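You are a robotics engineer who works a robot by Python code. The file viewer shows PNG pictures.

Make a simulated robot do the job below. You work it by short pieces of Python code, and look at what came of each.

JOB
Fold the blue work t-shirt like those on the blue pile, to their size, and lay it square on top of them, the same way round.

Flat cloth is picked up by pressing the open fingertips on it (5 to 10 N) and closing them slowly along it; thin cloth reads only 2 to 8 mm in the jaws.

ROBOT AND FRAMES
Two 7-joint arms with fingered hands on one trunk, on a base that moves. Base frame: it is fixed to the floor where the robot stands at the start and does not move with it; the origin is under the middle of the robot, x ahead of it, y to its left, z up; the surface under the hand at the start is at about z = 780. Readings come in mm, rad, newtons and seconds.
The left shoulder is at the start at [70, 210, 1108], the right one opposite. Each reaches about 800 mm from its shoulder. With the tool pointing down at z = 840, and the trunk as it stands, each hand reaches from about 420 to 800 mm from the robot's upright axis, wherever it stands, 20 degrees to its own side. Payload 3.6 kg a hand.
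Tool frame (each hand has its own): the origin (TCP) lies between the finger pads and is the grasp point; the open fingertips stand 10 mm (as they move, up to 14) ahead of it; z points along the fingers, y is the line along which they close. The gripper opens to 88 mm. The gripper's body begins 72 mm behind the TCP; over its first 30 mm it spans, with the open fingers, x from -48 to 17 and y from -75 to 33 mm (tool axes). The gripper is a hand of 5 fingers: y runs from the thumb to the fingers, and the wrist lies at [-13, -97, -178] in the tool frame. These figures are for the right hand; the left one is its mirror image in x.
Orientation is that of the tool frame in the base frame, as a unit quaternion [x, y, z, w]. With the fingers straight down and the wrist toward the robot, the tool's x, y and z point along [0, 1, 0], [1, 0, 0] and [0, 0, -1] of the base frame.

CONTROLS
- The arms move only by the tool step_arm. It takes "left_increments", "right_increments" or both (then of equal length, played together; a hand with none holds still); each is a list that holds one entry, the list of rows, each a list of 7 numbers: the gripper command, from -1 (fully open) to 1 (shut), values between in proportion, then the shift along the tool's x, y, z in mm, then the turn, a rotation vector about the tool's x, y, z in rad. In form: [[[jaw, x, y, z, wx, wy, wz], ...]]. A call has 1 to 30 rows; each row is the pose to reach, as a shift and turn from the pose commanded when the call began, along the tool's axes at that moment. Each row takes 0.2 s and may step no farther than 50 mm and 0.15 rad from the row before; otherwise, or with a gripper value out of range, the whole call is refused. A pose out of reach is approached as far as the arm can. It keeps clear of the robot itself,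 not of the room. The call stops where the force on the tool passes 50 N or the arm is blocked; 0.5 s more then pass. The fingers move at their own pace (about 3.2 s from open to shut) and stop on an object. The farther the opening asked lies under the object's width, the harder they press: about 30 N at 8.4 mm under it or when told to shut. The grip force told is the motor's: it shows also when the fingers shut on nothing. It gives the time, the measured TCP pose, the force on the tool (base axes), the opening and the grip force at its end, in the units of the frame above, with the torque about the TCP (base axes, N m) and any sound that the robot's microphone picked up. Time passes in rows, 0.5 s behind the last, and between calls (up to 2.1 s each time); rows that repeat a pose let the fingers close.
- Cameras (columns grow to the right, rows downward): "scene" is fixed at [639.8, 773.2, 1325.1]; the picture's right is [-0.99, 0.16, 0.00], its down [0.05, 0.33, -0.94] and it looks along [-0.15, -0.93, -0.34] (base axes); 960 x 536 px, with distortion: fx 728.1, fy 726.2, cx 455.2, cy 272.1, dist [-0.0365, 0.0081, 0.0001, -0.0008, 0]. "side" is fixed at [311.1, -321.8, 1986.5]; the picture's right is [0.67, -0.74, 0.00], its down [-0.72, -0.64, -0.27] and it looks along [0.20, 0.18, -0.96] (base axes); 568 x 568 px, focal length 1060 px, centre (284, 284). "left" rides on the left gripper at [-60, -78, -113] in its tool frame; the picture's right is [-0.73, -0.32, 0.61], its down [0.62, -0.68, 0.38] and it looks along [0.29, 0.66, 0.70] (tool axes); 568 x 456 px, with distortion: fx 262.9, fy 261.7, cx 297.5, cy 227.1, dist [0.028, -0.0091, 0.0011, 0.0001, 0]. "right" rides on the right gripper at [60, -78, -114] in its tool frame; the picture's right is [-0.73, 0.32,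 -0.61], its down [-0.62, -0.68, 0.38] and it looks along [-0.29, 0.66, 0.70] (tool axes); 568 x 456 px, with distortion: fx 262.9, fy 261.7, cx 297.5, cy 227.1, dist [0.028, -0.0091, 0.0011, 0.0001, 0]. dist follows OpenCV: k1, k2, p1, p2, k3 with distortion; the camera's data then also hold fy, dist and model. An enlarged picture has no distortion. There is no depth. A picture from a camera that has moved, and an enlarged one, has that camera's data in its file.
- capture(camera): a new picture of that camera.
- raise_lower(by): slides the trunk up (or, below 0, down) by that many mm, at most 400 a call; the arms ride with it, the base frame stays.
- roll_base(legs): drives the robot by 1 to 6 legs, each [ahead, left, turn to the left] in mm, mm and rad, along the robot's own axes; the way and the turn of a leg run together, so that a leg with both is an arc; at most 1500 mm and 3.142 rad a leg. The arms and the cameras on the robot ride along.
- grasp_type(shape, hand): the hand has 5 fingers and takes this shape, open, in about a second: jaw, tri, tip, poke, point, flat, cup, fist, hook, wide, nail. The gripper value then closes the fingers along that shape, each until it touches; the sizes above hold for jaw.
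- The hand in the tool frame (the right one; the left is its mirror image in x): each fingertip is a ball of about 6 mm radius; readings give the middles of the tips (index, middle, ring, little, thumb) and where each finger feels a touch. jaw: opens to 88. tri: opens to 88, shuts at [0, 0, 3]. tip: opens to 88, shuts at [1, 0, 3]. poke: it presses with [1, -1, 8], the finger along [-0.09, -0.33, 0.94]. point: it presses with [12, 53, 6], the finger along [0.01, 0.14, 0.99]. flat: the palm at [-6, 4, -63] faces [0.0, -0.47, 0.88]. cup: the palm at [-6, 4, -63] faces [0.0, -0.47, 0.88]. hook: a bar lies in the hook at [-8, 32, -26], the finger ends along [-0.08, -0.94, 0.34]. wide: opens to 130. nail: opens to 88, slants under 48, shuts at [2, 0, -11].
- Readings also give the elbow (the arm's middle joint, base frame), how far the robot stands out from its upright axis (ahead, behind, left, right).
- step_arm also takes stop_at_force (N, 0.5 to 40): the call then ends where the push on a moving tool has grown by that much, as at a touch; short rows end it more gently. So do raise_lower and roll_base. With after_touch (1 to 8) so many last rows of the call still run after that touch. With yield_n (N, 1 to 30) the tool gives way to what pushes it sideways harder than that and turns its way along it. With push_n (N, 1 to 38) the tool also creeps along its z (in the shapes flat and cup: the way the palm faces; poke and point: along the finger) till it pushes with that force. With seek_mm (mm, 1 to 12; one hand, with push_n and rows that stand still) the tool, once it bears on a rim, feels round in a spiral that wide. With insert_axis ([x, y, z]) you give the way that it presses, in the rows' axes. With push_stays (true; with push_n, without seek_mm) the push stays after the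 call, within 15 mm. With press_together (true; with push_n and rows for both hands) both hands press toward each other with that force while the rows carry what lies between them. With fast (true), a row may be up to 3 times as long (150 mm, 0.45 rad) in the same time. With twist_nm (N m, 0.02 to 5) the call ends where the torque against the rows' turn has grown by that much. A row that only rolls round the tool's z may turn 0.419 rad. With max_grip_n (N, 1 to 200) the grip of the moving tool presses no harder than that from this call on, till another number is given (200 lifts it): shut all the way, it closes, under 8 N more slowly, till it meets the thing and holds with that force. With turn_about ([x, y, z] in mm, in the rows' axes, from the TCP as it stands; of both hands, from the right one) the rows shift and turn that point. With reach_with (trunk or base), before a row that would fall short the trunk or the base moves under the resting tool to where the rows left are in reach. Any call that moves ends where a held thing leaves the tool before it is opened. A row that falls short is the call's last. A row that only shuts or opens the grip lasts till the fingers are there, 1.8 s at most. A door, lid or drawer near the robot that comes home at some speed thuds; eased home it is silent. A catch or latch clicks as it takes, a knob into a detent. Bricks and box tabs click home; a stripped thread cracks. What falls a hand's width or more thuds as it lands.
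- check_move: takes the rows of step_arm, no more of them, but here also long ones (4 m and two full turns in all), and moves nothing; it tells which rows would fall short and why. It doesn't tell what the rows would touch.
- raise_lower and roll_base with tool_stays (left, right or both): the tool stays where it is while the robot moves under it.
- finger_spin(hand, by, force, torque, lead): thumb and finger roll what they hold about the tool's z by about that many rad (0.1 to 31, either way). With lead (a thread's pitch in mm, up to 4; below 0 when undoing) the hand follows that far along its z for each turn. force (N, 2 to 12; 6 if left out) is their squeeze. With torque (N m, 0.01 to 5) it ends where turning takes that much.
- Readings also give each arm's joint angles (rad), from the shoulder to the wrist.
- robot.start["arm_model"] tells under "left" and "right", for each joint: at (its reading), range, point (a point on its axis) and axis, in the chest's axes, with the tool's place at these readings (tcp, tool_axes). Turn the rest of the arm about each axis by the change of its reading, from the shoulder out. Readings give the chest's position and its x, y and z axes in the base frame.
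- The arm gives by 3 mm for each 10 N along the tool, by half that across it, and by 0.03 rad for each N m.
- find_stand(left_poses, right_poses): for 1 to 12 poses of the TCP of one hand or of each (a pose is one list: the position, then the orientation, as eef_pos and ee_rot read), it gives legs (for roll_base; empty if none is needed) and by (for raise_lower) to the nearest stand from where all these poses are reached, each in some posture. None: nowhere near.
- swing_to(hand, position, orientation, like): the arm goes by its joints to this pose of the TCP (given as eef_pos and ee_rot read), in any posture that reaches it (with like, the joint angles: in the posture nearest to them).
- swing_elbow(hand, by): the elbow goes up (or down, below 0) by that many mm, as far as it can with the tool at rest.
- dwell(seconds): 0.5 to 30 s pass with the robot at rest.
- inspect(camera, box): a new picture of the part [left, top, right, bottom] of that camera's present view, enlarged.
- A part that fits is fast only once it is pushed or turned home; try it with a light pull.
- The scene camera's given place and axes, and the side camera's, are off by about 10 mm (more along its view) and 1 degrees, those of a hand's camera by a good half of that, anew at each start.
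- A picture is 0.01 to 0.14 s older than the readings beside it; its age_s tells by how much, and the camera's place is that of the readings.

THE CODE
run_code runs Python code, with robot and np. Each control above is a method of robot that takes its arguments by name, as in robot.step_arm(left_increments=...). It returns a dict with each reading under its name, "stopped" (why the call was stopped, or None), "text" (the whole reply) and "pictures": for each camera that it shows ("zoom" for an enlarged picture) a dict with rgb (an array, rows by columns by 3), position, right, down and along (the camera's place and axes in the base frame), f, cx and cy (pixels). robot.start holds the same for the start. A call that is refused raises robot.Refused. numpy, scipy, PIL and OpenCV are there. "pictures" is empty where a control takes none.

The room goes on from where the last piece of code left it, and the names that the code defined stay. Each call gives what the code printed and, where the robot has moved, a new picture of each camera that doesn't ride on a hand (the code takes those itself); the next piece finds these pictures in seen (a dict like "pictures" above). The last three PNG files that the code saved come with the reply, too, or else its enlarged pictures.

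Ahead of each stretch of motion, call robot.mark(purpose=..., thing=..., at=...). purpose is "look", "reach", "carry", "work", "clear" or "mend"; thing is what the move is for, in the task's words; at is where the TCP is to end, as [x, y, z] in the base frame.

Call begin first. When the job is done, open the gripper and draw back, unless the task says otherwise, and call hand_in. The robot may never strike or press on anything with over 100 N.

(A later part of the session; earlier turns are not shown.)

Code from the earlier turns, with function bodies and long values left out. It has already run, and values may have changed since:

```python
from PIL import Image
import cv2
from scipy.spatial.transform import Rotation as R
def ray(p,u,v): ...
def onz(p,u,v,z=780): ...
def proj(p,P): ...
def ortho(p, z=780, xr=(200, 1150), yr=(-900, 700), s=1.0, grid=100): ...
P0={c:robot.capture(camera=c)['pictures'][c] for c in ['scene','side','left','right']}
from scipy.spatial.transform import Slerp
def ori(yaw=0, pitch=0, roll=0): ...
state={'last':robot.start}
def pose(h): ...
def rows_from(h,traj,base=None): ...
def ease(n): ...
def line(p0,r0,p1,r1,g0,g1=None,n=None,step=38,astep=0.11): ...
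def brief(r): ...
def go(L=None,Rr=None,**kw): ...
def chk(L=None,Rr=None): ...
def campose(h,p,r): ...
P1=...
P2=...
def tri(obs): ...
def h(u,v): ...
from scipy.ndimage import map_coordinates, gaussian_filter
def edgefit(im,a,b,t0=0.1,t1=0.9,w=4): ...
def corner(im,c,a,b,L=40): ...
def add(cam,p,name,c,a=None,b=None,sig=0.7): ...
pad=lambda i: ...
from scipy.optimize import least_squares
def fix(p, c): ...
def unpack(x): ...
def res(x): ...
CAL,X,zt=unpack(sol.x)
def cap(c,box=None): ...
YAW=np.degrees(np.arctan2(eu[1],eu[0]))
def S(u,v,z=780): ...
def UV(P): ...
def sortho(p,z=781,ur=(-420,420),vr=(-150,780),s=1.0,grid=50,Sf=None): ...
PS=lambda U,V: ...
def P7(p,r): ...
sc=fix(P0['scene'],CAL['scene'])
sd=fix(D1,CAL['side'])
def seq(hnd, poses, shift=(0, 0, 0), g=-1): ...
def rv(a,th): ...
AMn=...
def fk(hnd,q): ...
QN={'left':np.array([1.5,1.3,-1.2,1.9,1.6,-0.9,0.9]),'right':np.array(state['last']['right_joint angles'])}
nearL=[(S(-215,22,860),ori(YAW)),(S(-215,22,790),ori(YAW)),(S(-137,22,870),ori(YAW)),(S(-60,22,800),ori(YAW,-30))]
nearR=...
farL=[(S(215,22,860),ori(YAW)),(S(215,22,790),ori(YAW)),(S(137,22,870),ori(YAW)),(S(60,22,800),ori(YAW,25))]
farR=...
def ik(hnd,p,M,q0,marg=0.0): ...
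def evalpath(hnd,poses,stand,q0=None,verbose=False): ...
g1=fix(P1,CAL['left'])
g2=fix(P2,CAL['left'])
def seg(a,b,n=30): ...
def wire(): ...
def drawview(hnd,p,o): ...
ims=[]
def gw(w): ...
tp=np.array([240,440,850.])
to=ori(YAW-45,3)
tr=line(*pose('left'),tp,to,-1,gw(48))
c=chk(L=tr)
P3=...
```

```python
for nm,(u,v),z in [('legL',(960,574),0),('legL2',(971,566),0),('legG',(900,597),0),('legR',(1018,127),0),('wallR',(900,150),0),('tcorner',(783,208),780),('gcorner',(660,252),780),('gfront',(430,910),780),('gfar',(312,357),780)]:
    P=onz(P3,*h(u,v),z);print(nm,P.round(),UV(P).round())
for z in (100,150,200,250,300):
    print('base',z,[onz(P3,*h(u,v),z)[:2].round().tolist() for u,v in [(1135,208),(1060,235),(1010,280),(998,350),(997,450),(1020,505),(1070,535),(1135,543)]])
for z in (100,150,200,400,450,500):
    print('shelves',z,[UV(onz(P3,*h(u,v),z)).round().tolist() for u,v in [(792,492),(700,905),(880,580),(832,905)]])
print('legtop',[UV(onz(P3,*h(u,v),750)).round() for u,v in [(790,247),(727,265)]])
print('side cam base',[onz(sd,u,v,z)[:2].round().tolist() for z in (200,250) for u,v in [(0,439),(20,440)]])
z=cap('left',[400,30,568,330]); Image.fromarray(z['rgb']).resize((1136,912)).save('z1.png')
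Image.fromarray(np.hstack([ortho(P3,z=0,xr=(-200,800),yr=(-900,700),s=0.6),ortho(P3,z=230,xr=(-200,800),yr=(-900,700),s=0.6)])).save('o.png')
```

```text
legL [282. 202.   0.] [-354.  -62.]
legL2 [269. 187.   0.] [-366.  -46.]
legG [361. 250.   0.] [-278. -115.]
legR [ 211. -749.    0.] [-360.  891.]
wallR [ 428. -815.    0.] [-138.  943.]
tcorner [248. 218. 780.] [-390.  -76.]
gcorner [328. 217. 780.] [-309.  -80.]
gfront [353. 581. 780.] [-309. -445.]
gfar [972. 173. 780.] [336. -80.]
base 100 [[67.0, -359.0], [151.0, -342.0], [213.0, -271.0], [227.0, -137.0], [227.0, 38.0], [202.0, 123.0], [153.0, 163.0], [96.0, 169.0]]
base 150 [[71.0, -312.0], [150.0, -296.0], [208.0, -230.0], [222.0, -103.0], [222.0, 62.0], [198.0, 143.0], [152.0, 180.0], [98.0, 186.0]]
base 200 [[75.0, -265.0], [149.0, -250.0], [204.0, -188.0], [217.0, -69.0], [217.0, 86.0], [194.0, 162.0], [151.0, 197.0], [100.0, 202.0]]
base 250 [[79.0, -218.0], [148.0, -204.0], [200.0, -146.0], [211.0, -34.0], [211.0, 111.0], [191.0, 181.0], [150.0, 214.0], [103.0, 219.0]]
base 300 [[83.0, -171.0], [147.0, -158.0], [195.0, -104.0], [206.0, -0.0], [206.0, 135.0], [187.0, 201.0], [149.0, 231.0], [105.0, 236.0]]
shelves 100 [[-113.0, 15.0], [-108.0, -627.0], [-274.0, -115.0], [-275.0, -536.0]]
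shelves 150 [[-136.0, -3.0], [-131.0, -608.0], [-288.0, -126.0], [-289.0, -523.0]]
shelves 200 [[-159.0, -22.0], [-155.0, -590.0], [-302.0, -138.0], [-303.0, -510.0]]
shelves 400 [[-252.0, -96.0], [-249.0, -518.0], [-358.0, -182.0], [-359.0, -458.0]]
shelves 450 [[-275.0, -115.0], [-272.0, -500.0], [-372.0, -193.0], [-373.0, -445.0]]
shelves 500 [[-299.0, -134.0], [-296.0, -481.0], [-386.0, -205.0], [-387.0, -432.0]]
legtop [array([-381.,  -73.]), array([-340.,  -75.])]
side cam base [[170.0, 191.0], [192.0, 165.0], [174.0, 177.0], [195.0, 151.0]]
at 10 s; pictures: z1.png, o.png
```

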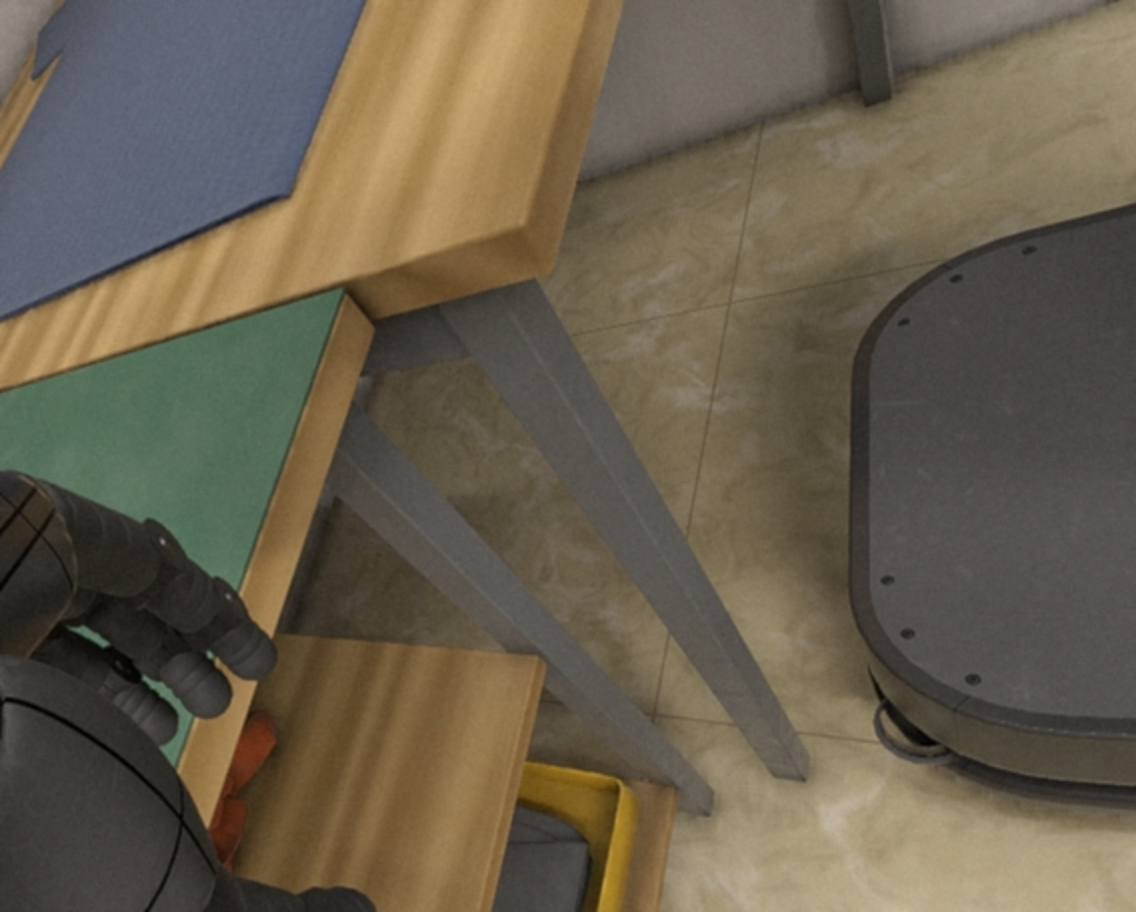

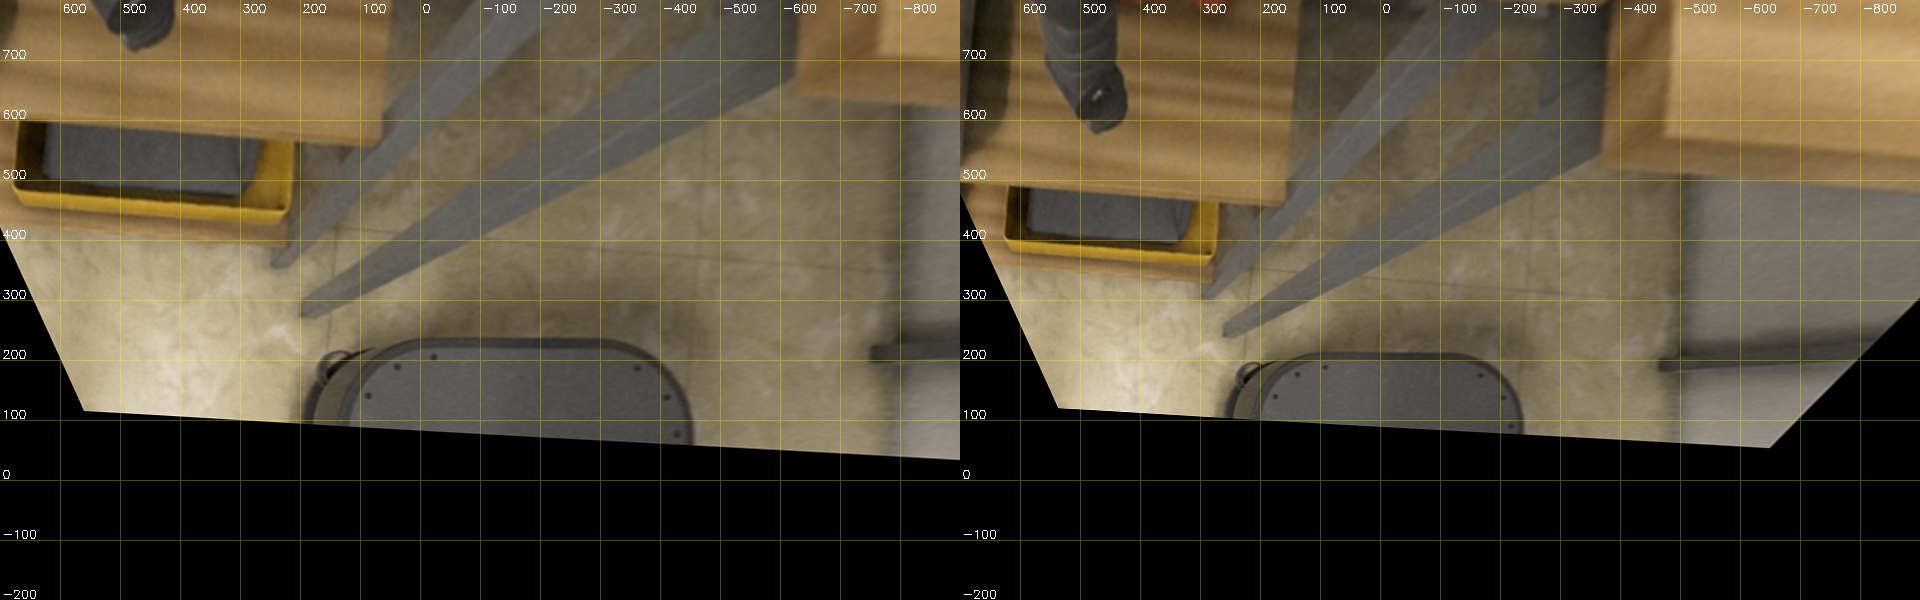

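```python
def arcline(p0,r0,p1,r1,g0,g1,n,lift=0):
    tr=line(p0,r0,p1,r1,g0,g1,n=n); ts=ease(n)
    return [(p+np.array([0,0,lift*np.sin(np.pi*t)]),r,g) for (p,r,g),t in zip(tr,ts)]
pL=S(-212,26,806); oL=ori(YAW); pR=S(-333.5,525,806); oR=ori(YAW+13)
n=13
tL=arcline(*pose('left'),pL,oL,gw(48),gw(48),n,35); tR=line(*pose('right'),pR,oR,-1,gw(56),n=n)
# keep the right hand a little farther out while it is high
tR=[(p+np.array([18*np.sin(np.pi*t),0,0]),r,g) for (p,r,g),t in zip(tR,ease(n))]
def foldarc(p0,p1,H,n,rot0,rot1,g=1,skew=0.0):
    sl=Slerp([0,1],R.concatenate([rot0,rot1])); out=[]
    for t in ease(n):
        th=np.pi*t; s=(1-np.cos(th))/2; s=s*(1-skew)+t*skew
        out.append((p0+(p1-p0)*s+np.array([0,0,H*np.sin(th)]),sl(min(1,t)),g))
    return out
fL=foldarc(S(-190,26,792),S(-94,26,802),42,14,oL,ori(YAW,-15),skew=0.3); fR=foldarc(S(-308,519,792),S(22,519,802),125,14,oR,ori(YAW-13,-5),skew=0.3)
c=chk(L=tL+fL,Rr=tR+fR)
if 'every row' in c['text']:
    robot.mark(purpose='reach',thing='near hem corner and near sleeve of the blue t-shirt',at=list(pL))
    r=go(L=tL,Rr=tR); print(r['right_fingertips'],r['left_joint angles'],r['right_joint angles'])
    a=cap('left');b=cap('right')
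    Image.fromarray(np.hstack([a['rgb'],b['rgb']])).resize((1704,684),Image.LANCZOS).save('l.png')
```

```text
left hand would fall short: row 6, 7, 8, 9, 10, 11, 12, 13, 14, 15 (row 6: joint 4 at its end (1 is at the shoulder); short by 29.0 mm and 0.052 rad; another posture of the arm reaches the last pose; with reach_with the robot looks for a place from which the rows are in reach)
left fingertips at the last pose, as now bent (base frame): [[563.0, 89.0, 788.0], [564.0, 103.0, 788.0], [567.0, 117.0, 791.0], [571.0, 130.0, 801.0], [505.0, 98.0, 804.0]]
right fingertips at the last pose, as now bent (base frame): [[665.0, -413.0, 797.0], [662.0, -427.0, 795.0], [658.0, -440.0, 798.0], [654.0, -452.0, 815.0], [569.0, -389.0, 806.0]]
at 10 s; pictures: scene, side
```

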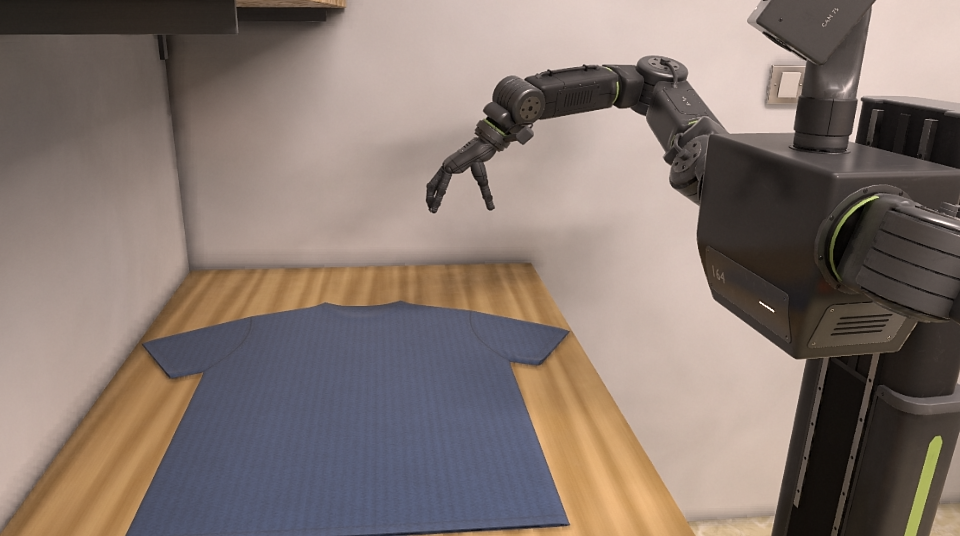

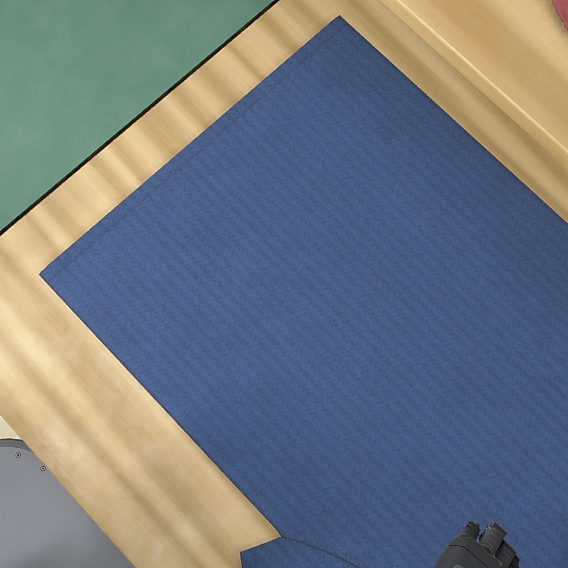

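```python
def bez(pts,r0,r1,g0,g1,n,rt=(0,1)):
    pts=[np.array(p,float) for p in pts]; sl=Slerp([0,1],R.concatenate([r0,r1])); out=[]
    for t in ease(n):
        q=list(pts)
        while len(q)>1: q=[a+(b-a)*t for a,b in zip(q[:-1],q[1:])]
        s=float(np.clip((t-rt[0])/(rt[1]-rt[0]),0,1))
        out.append((q[0],sl(s),g0+(g1-g0)*min(1,t*1.3)))
    return out
def maxstep(tr,hnd):
    p,r=pose(hnd); a=b=0
    for q,s,g in tr:
        a=max(a,np.linalg.norm(q-p)); b=max(b,(r.inv()*s).magnitude()); p,r=q,s
    return round(a,1),round(b,3)
p0,r0=pose('left')
tL=bez([p0,(420,420,860),(450,200,860),pL],r0,oL,gw(48),gw(48),n)
print(maxstep(tL,'left'),maxstep(tR,'right'))
c=chk(L=tL+fL,Rr=tR+fR)
if 'every row' in c['text']:
    robot.mark(purpose='reach',thing='near hem corner and near sleeve of the blue t-shirt',at=list(pL))
    r=go(L=tL,Rr=tR); print(r['right_fingertips'],r['left_joint angles'],r['right_joint angles'])
    a=cap('left');b=cap('right')
    Image.fromarray(np.hstack([a['rgb'],b['rgb']])).resize((1704,684),Image.LANCZOS).save('l.png')
```

```text
(np.float64(42.7), 0.076) (np.float64(25.7), 0.015)
every row is in reach
left fingertips at the last pose, as now bent (base frame): [[563.0, 89.0, 788.0], [564.0, 103.0, 788.0], [567.0, 117.0, 791.0], [571.0, 130.0, 801.0], [505.0, 98.0, 804.0]]
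right fingertips at the last pose, as now bent (base frame): [[665.0, -413.0, 797.0], [662.0, -427.0, 795.0], [658.0, -440.0, 798.0], [654.0, -452.0, 815.0], [569.0, -389.0, 806.0]]
left [417.5 104.3 803.7] [ 0.731  0.683 -0.001 -0.003] F [-0.1, -0.3, 0.6] w 48.0 g 0.0 elb [311.0, 400.0, 1078.0]
right [ 262.6 -385.2  806.3] [ 0.648  0.762 -0.001 -0.001] F [-1.0, 0.0, 0.3] w 54.6 g 0.0 elb [-35.0, -491.0, 1180.0]
t 14.2 stopped None base [1.0, 0.2, 0.001] chest [1.6, -0.9, 1107.8]
[[4.6, 34.3, 3.0], [-9.6, 34.1, 3.0], [-23.1, 34.3, -0.3], [-36.1, 36.4, -9.8], [-0.7, -34.2, 1.6]] [1.497, 0.75, -1.988, 2.314, 0.538, -1.332, 1.747] [0.93, 2.093, -1.742, 2.457, 0.49, -0.323, 0.902]
at 14 s; pictures: scene, side, l.png
```

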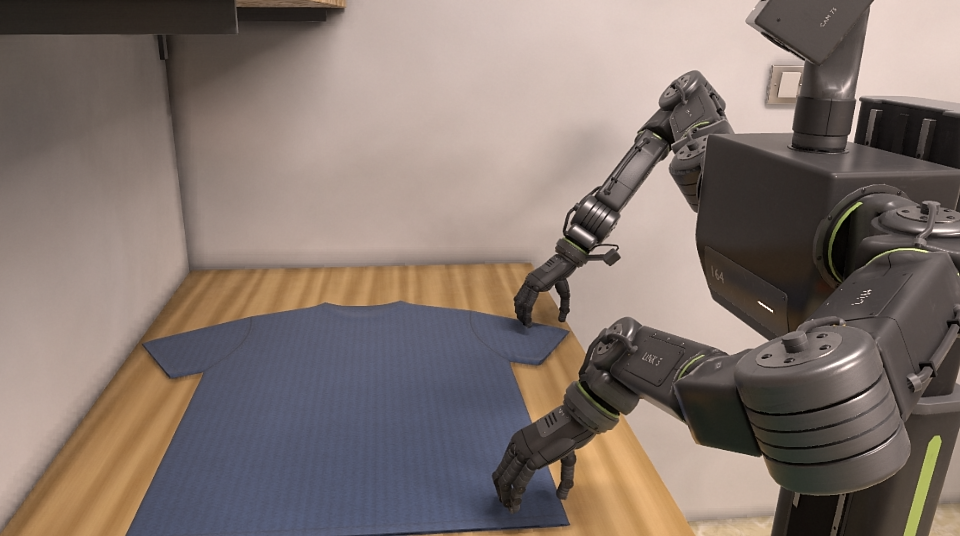

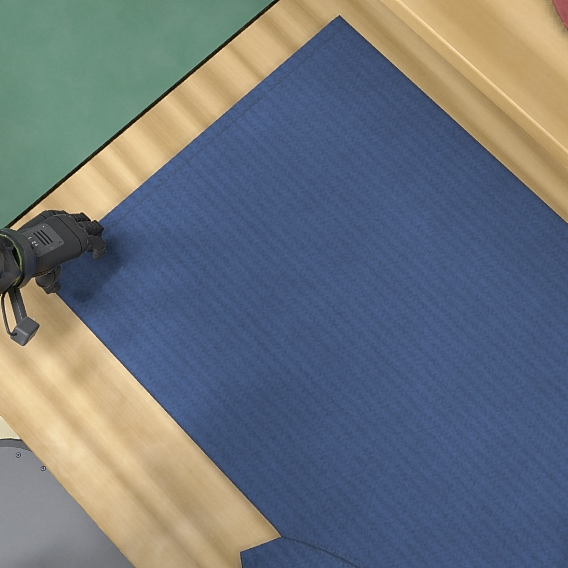

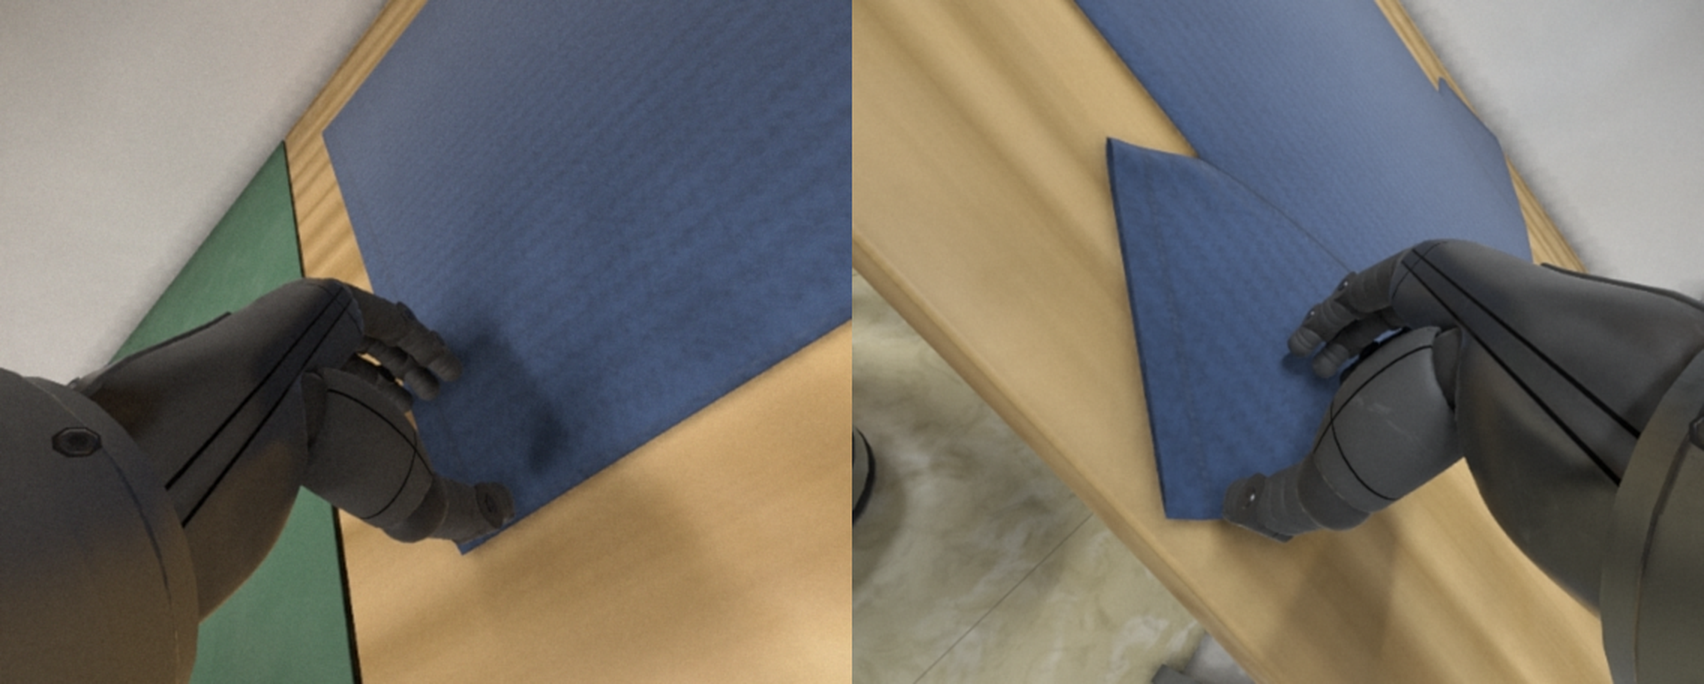

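```python
def tipsw(hnd):
    p,r=pose(hnd); return p+r.apply(np.array(state['last'][hnd+'_fingertips']))
def localview(pic,uc,vc,half=110,s=3,z=783,marks=()):
    im=sortho(pic,z=z,ur=(int(uc-half),int(uc+half)),vr=(int(vc-half),int(vc+half)),s=s,grid=20)
    for t in marks:
        u,v=UV(t); cv2.circle(im,(int((v-int(vc-half))*s),int((int(uc+half)-u)*s)),int(6*s),(255,0,0),1)
    return im
Image.fromarray(np.hstack([localview(a,-212,26,marks=tipsw('left')),localview(b,-333,500,marks=tipsw('right'))])).save('o.png')
```

```text
at 14 s; pictures: o.png
```

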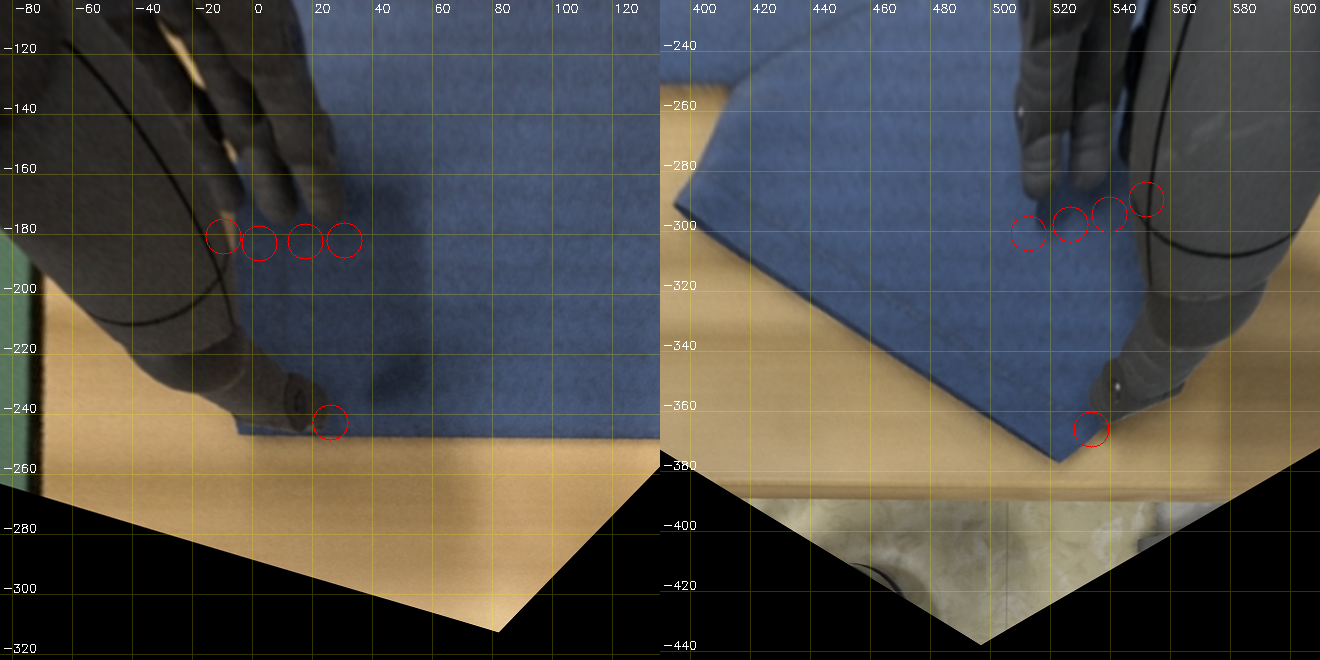

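```python
pL=S(-209,23,798); pR=S(-325,511,798)
robot.mark(purpose='reach',thing='near hem corner and near sleeve of the blue t-shirt',at=list(S(-209,23,793)))
r=go(L=line(*pose('left'),pL,oL,gw(48),n=2),Rr=line(*pose('right'),pR,oR,gw(56),n=2))
def still(g,n): return [[[float(g),0,0,0,0,0,0]]*n]
r=robot.step_arm(left_increments=still(gw(48),5),right_increments=still(gw(56),5),push_n=7); state['last']=r; print(r['text'])
```

```text
left [421.  107.7 798. ] [ 0.731  0.683  0.002 -0.001] F [0.3, -0.1, 0.7] w 48.0 g 0.1 elb [309.0, 402.0, 1075.0]
right [ 271.3 -372.   798.1] [0.648 0.762 0.001 0.002] F [-0.8, -0.9, 0.5] w 54.6 g 0.1 elb [-29.0, -497.0, 1162.0]
t 15.2 stopped None base [1.0, 0.2, 0.001] chest [1.6, -0.9, 1107.8]
time_s: 16.9
left_eef_pos: [421.3, 107.6, 790.5]
left_ee_rot: [0.731, 0.683, 0.004, 0.003]
left_ft_force: [0.4, 0.2, 8.9]
left_mean force: [0.17, -0.61, 3.12]
left_ft_torque: [0.03, -0.06, 0.03]
left_width: 48.2
left_gripper_force: 0.0
left_shape: jaw
left_fingertips: [[-4.8, 30.1, 2.4], [8.3, 29.7, 3.8], [23.8, 29.1, 0.0], [35.8, 31.4, -10.2], [0.0, -30.4, 3.2]]
left_joint angles: [1.461, 0.754, -2.002, 2.285, 0.48, -1.307, 1.749]
left_elbow: [309.0, 401.0, 1070.0]
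right_eef_pos: [271.2, -371.9, 790.9]
right_ee_rot: [0.651, 0.759, 0.003, 0.003]
right_ft_force: [-0.7, 0.2, 7.0]
right_mean force: [-0.76, -0.18, 2.65]
right_ft_torque: [-0.02, -0.18, -0.02]
right_width: 54.6
right_gripper_force: 0.1
right_shape: jaw
right_fingertips: [[4.6, 34.3, 3.0], [-9.6, 34.1, 3.0], [-23.1, 34.3, -0.3], [-36.1, 36.4, -9.8], [0.0, -34.1, 2.3]]
right_joint angles: [1.051, 2.016, -1.866, 2.452, 0.37, -0.403, 0.99]
right_elbow: [-27.0, -499.0, 1154.0]
left joints allow a turn about the tool's z of: [1.047, -1.222]
right joints allow a turn about the tool's z of: [0.175, -4.538]
trunk travel left (down, up): [-644.0, 296.0]
robot x, y, heading: [1.0, 0.2, 0.001]
stands out: [480.0, 270.0, 470.0, 570.0]
chest position: [0.4, -0.5, 1108.0]
chest axes: [[1.0, 0.0, -0.0003], [0.0, 1.0, 0.0004], [0.0003, -0.0004, 1.0]]
at 17 s; pictures: scene, side
```

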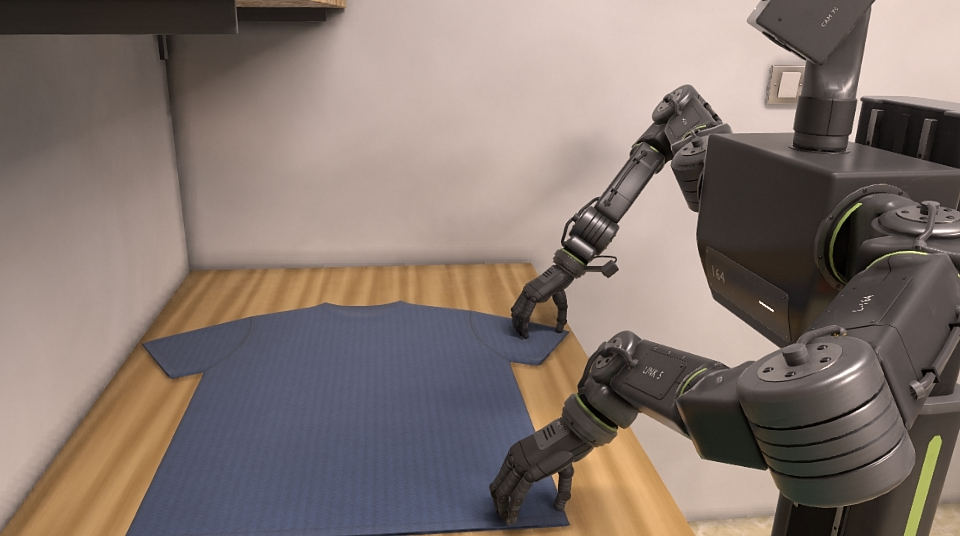

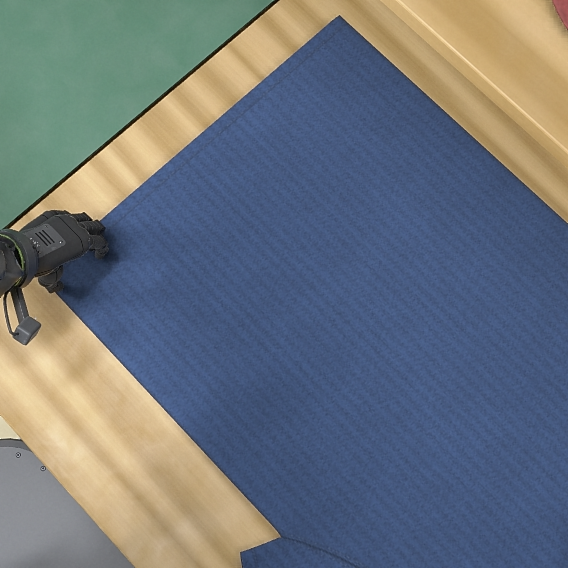

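```python
def pinchrows(w0,n,side=+1,tilt=0.0,extra=3,wend=4):
    rows=[]
    for i in range(1,n+1):
        w=w0*(1-i/n); sh=side*(w0-max(w,wend))/2
        rows.append([gw(w),0,sh,0,tilt*min(1,i/2),0,0])
    return [rows+[rows[-1]]*extra]
robot.mark(purpose='work',thing='pinch the near side of the blue t-shirt',at=list(S(-187,23,791)))
r=robot.step_arm(left_increments=pinchrows(48,11),right_increments=pinchrows(55,11,tilt=-0.012),push_n=7); state['last']=r; brief(r)
print(r['left_fingertips'],r['right_fingertips']); print([l for l in r['text'].split('\n') if 'touch' in l or 'torque' in l])
a=cap('left',[200,150,430,380]);b=cap('right',[150,150,380,380])
Image.fromarray(np.hstack([a['rgb'],b['rgb']])).resize((1704,684),Image.LANCZOS).save('l.png')
```

```text
left [443.  106.2 790.4] [0.73  0.683 0.003 0.002] F [-0.6, -1.4, 7.9] w 6.6 g 30.1 elb [312.0, 397.0, 1071.0]
right [ 296.4 -368.1  790.5] [0.651 0.759 0.006 0.009] F [-2.1, -2.1, 8.3] w 7.9 g 29.6 elb [-6.9, -507.0, 1142.0]
t 20.4 stopped None base [1.0, 0.2, 0.001] chest [0.2, -0.3, 1107.9]
[[-4.0, 9.9, 2.6], [10.0, 9.4, 2.7], [24.0, 6.9, 0.4], [35.8, 7.3, -9.9], [-1.1, -1.6, -1.1]] [[4.2, 11.9, 2.8], [-8.9, 8.7, 1.6], [-23.0, 7.3, -0.4], [-35.7, 7.6, -9.9], [-0.1, 1.1, -1.9]]
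['left_ft_torque: [0.01, -0.05, 0.02]', 'right_ft_torque: [0.04, -0.35, -0.07]']
at 21 s; pictures: scene, side, l.png
```

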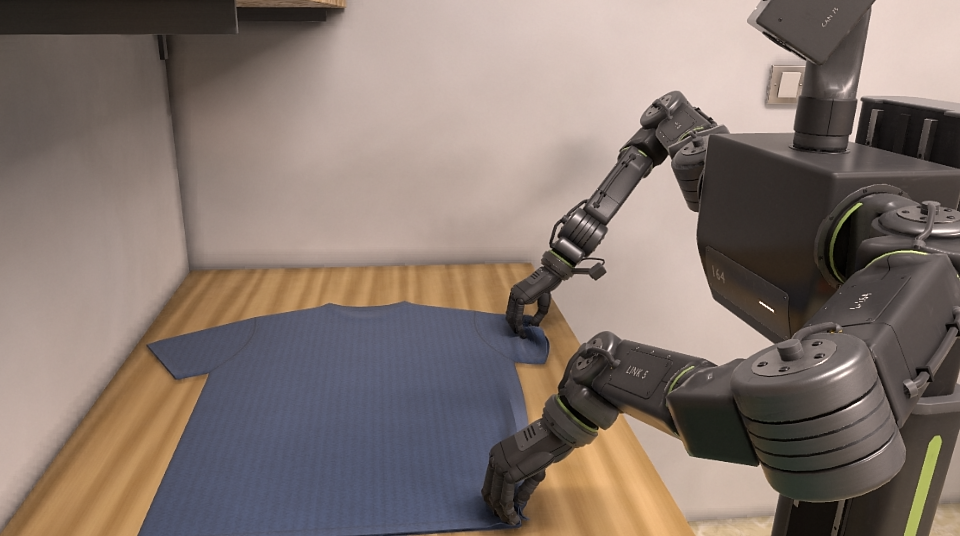

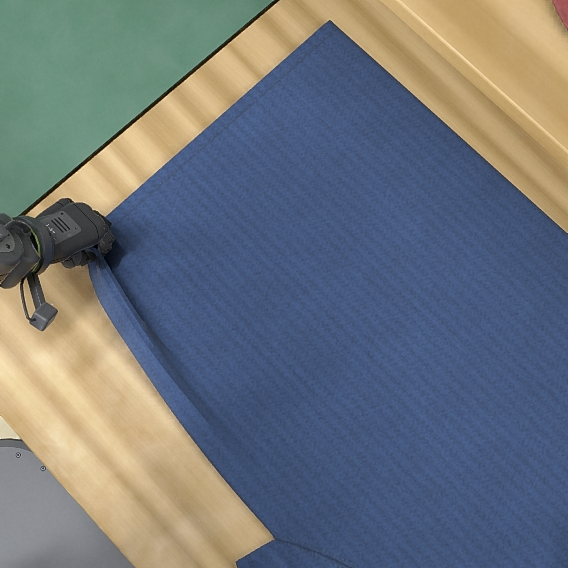

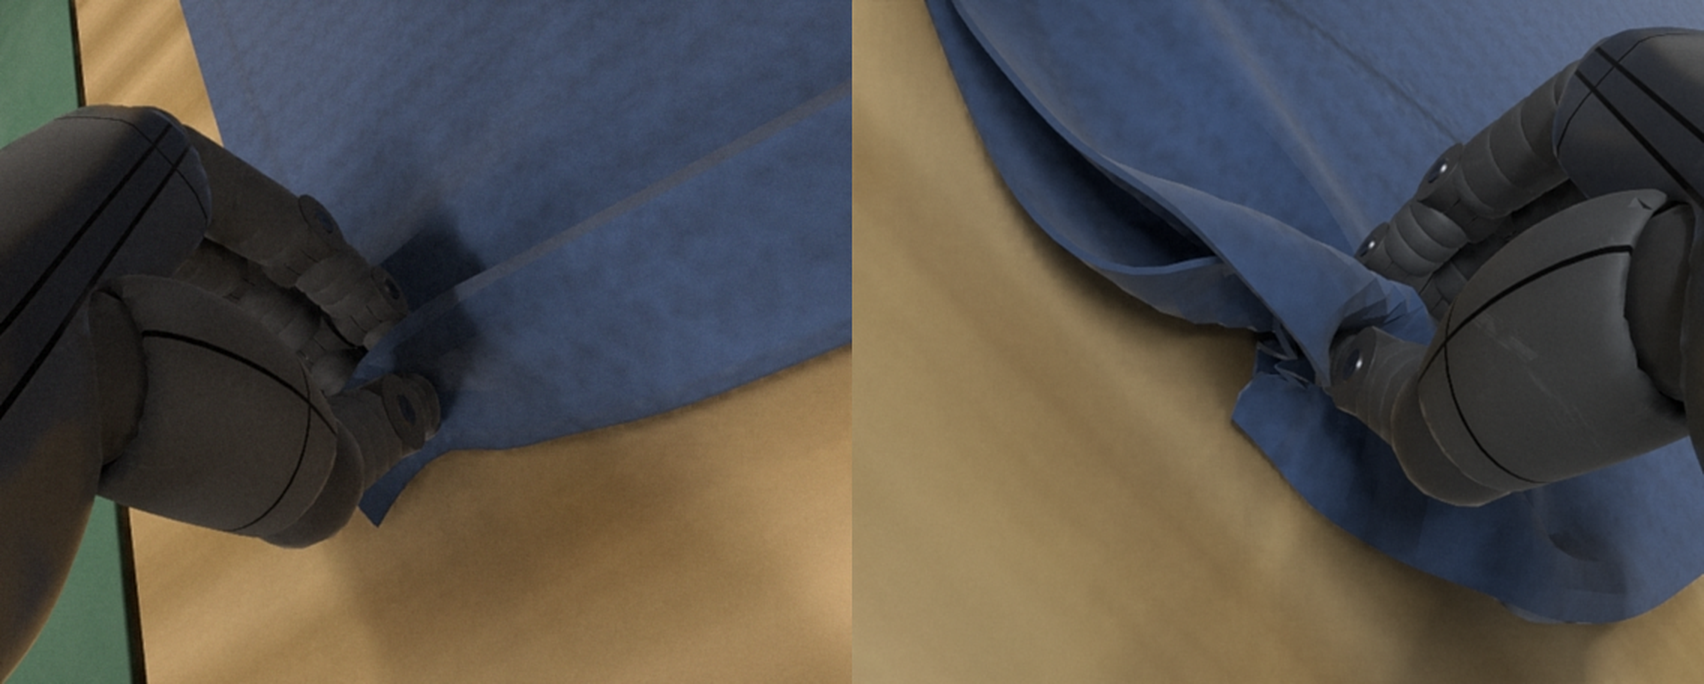

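```python
def both(z=783,s=1.0,ur=(-420,420),vr=(-150,780),name='o.png'):
    A=cap('scene');B=cap('side')
    Image.fromarray(np.hstack([sortho(A,z=z,s=s,ur=ur,vr=vr),sortho(B,z=z,s=s,ur=ur,vr=vr)])).save(name); return A,B
A,B=both()
def far_edge(B,vs=(20,100,200,300,370),z=783,u0=200,u1=280,sgn=1):
    f=gaussian_filter(B['rgb'][...,2].astype(float)-B['rgb'][...,0],0.7); out=[]
    for v in vs:
        us=np.arange(u0,u1,0.25); uv=proj(B,[S(u,v,z) for u in us]); g=np.gradient(map_coordinates(f,[uv[:,1],uv[:,0]],order=1,mode='nearest'))*-sgn
        g=np.clip(g,0,None)**3; out.append(round(float((g*us).sum()/g.sum()),1))
    return out
print('before',far_edge(sd),'now',far_edge(B))
print('scene before',far_edge(sc,(60,200,370)),'now',far_edge(A,(60,200,370)))
print(UV(pose('left')[0]),UV(pose('right')[0]))
```

```text
before [248.3, 248.5, 248.6, 248.8, 248.8] now [235.0, 236.1, 237.2, 238.1, 238.9]
scene before [249.2, 249.0, 249.2] now [236.6, 238.0, 239.2]
[-187.01375143   22.55100215] [-300.56454374  505.82966666]
at 21 s; pictures: o.png
```

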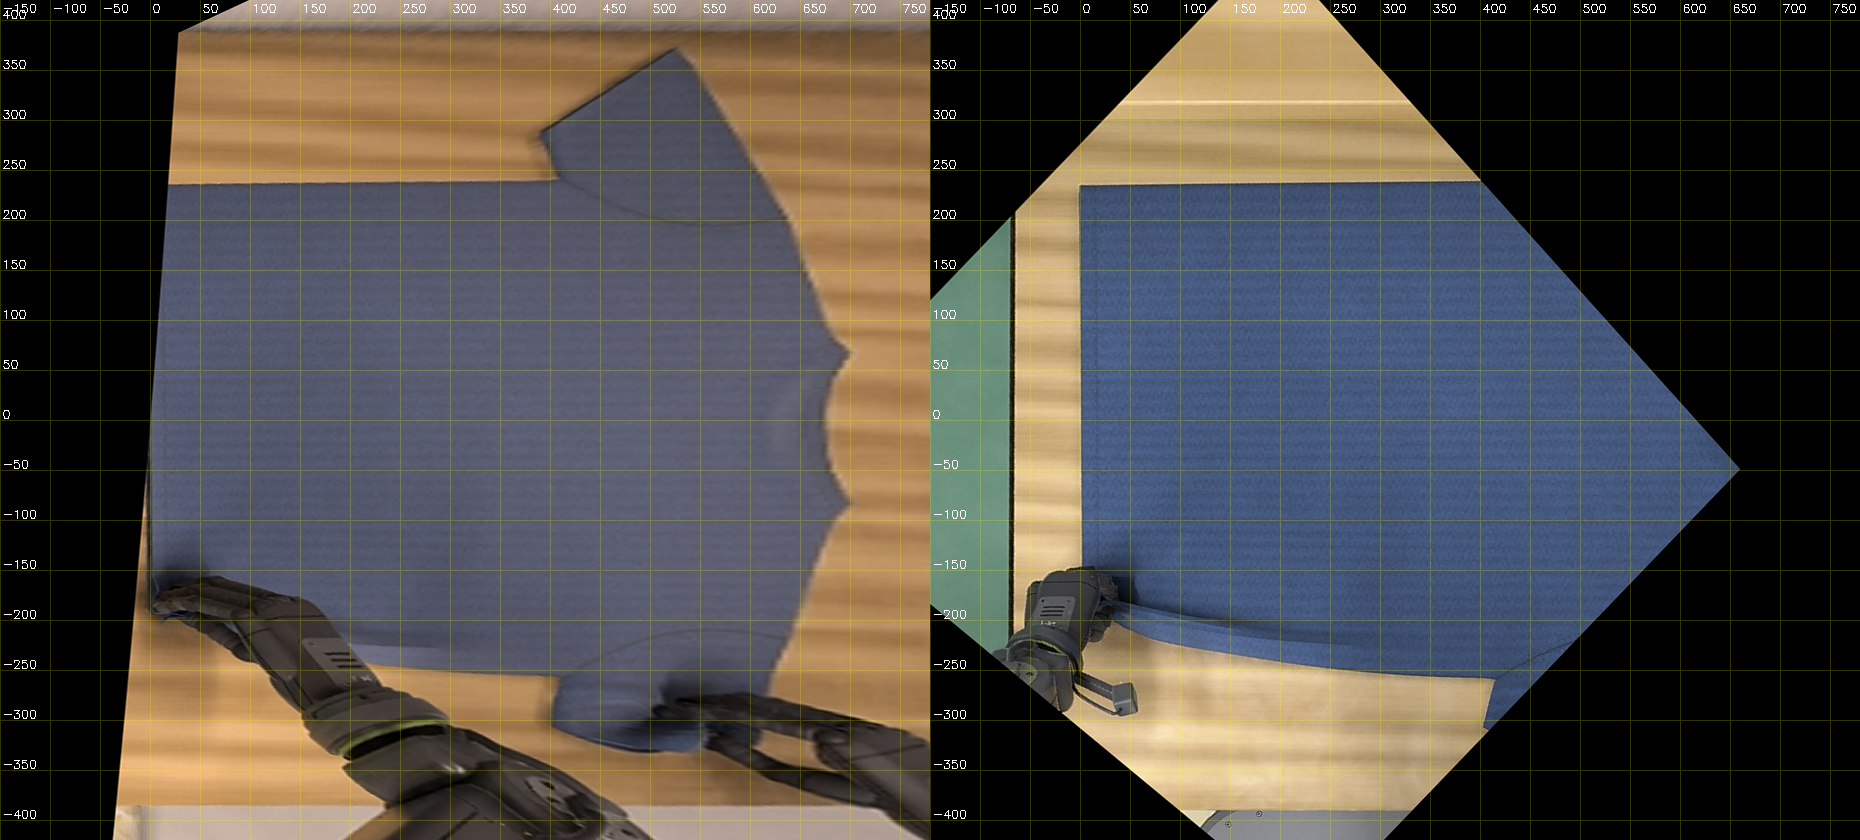

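```python
n=16
p0,r0=pose('left'); q0,s0=pose('right')
fL=foldarc(p0,S(-131,23,806),24,n,r0,ori(YAW,-50),skew=0.2)
fR=foldarc(q0,S(-16,506,808),108,n,s0,ori(YAW-12,-28),skew=0.25)
print(maxstep(fL,'left'),maxstep(fR,'right'))
c=chk(L=fL,Rr=fR)
if 'every row' in c['text']:
    robot.mark(purpose='work',thing='fold the near side of the blue t-shirt in',at=list(fR[-1][0]))
    r=go(L=fL,Rr=fR)
    A,B=both(z=787)
    a=cap('left');b=cap('right')
    Image.fromarray(np.hstack([a['rgb'],b['rgb']])).resize((1704,684),Image.LANCZOS).save('l.png')
```

```text
(np.float64(6.9), 0.069) (np.float64(31.8), 0.052)
every row is in reach
left fingertips at the last pose, as now bent (base frame): [[503.0, 97.0, 793.0], [503.0, 110.0, 794.0], [504.0, 125.0, 797.0], [514.0, 136.0, 803.0], [498.0, 100.0, 803.0]]
right fingertips at the last pose, as now bent (base frame): [[590.0, -385.0, 796.0], [585.0, -398.0, 798.0], [579.0, -411.0, 801.0], [582.0, -425.0, 809.0], [582.0, -388.0, 805.0]]
left [499.3 101.2 802.8] [ 0.665  0.615 -0.291 -0.31 ] F [-0.4, 0.2, 0.5] w 5.1 g 30.0 elb [368.0, 288.0, 1104.0]
right [ 581.3 -387.5  803.5] [ 0.772  0.585 -0.147 -0.198] F [-0.5, -0.7, 1.8] w 4.0 g 29.3 elb [287.0, -424.0, 1058.0]
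t 24.4 stopped None base [1.0, 0.2, 0.001] chest [3.9, -1.0, 1108.1]
at 25 s; pictures: scene, side, o.png, l.png
```

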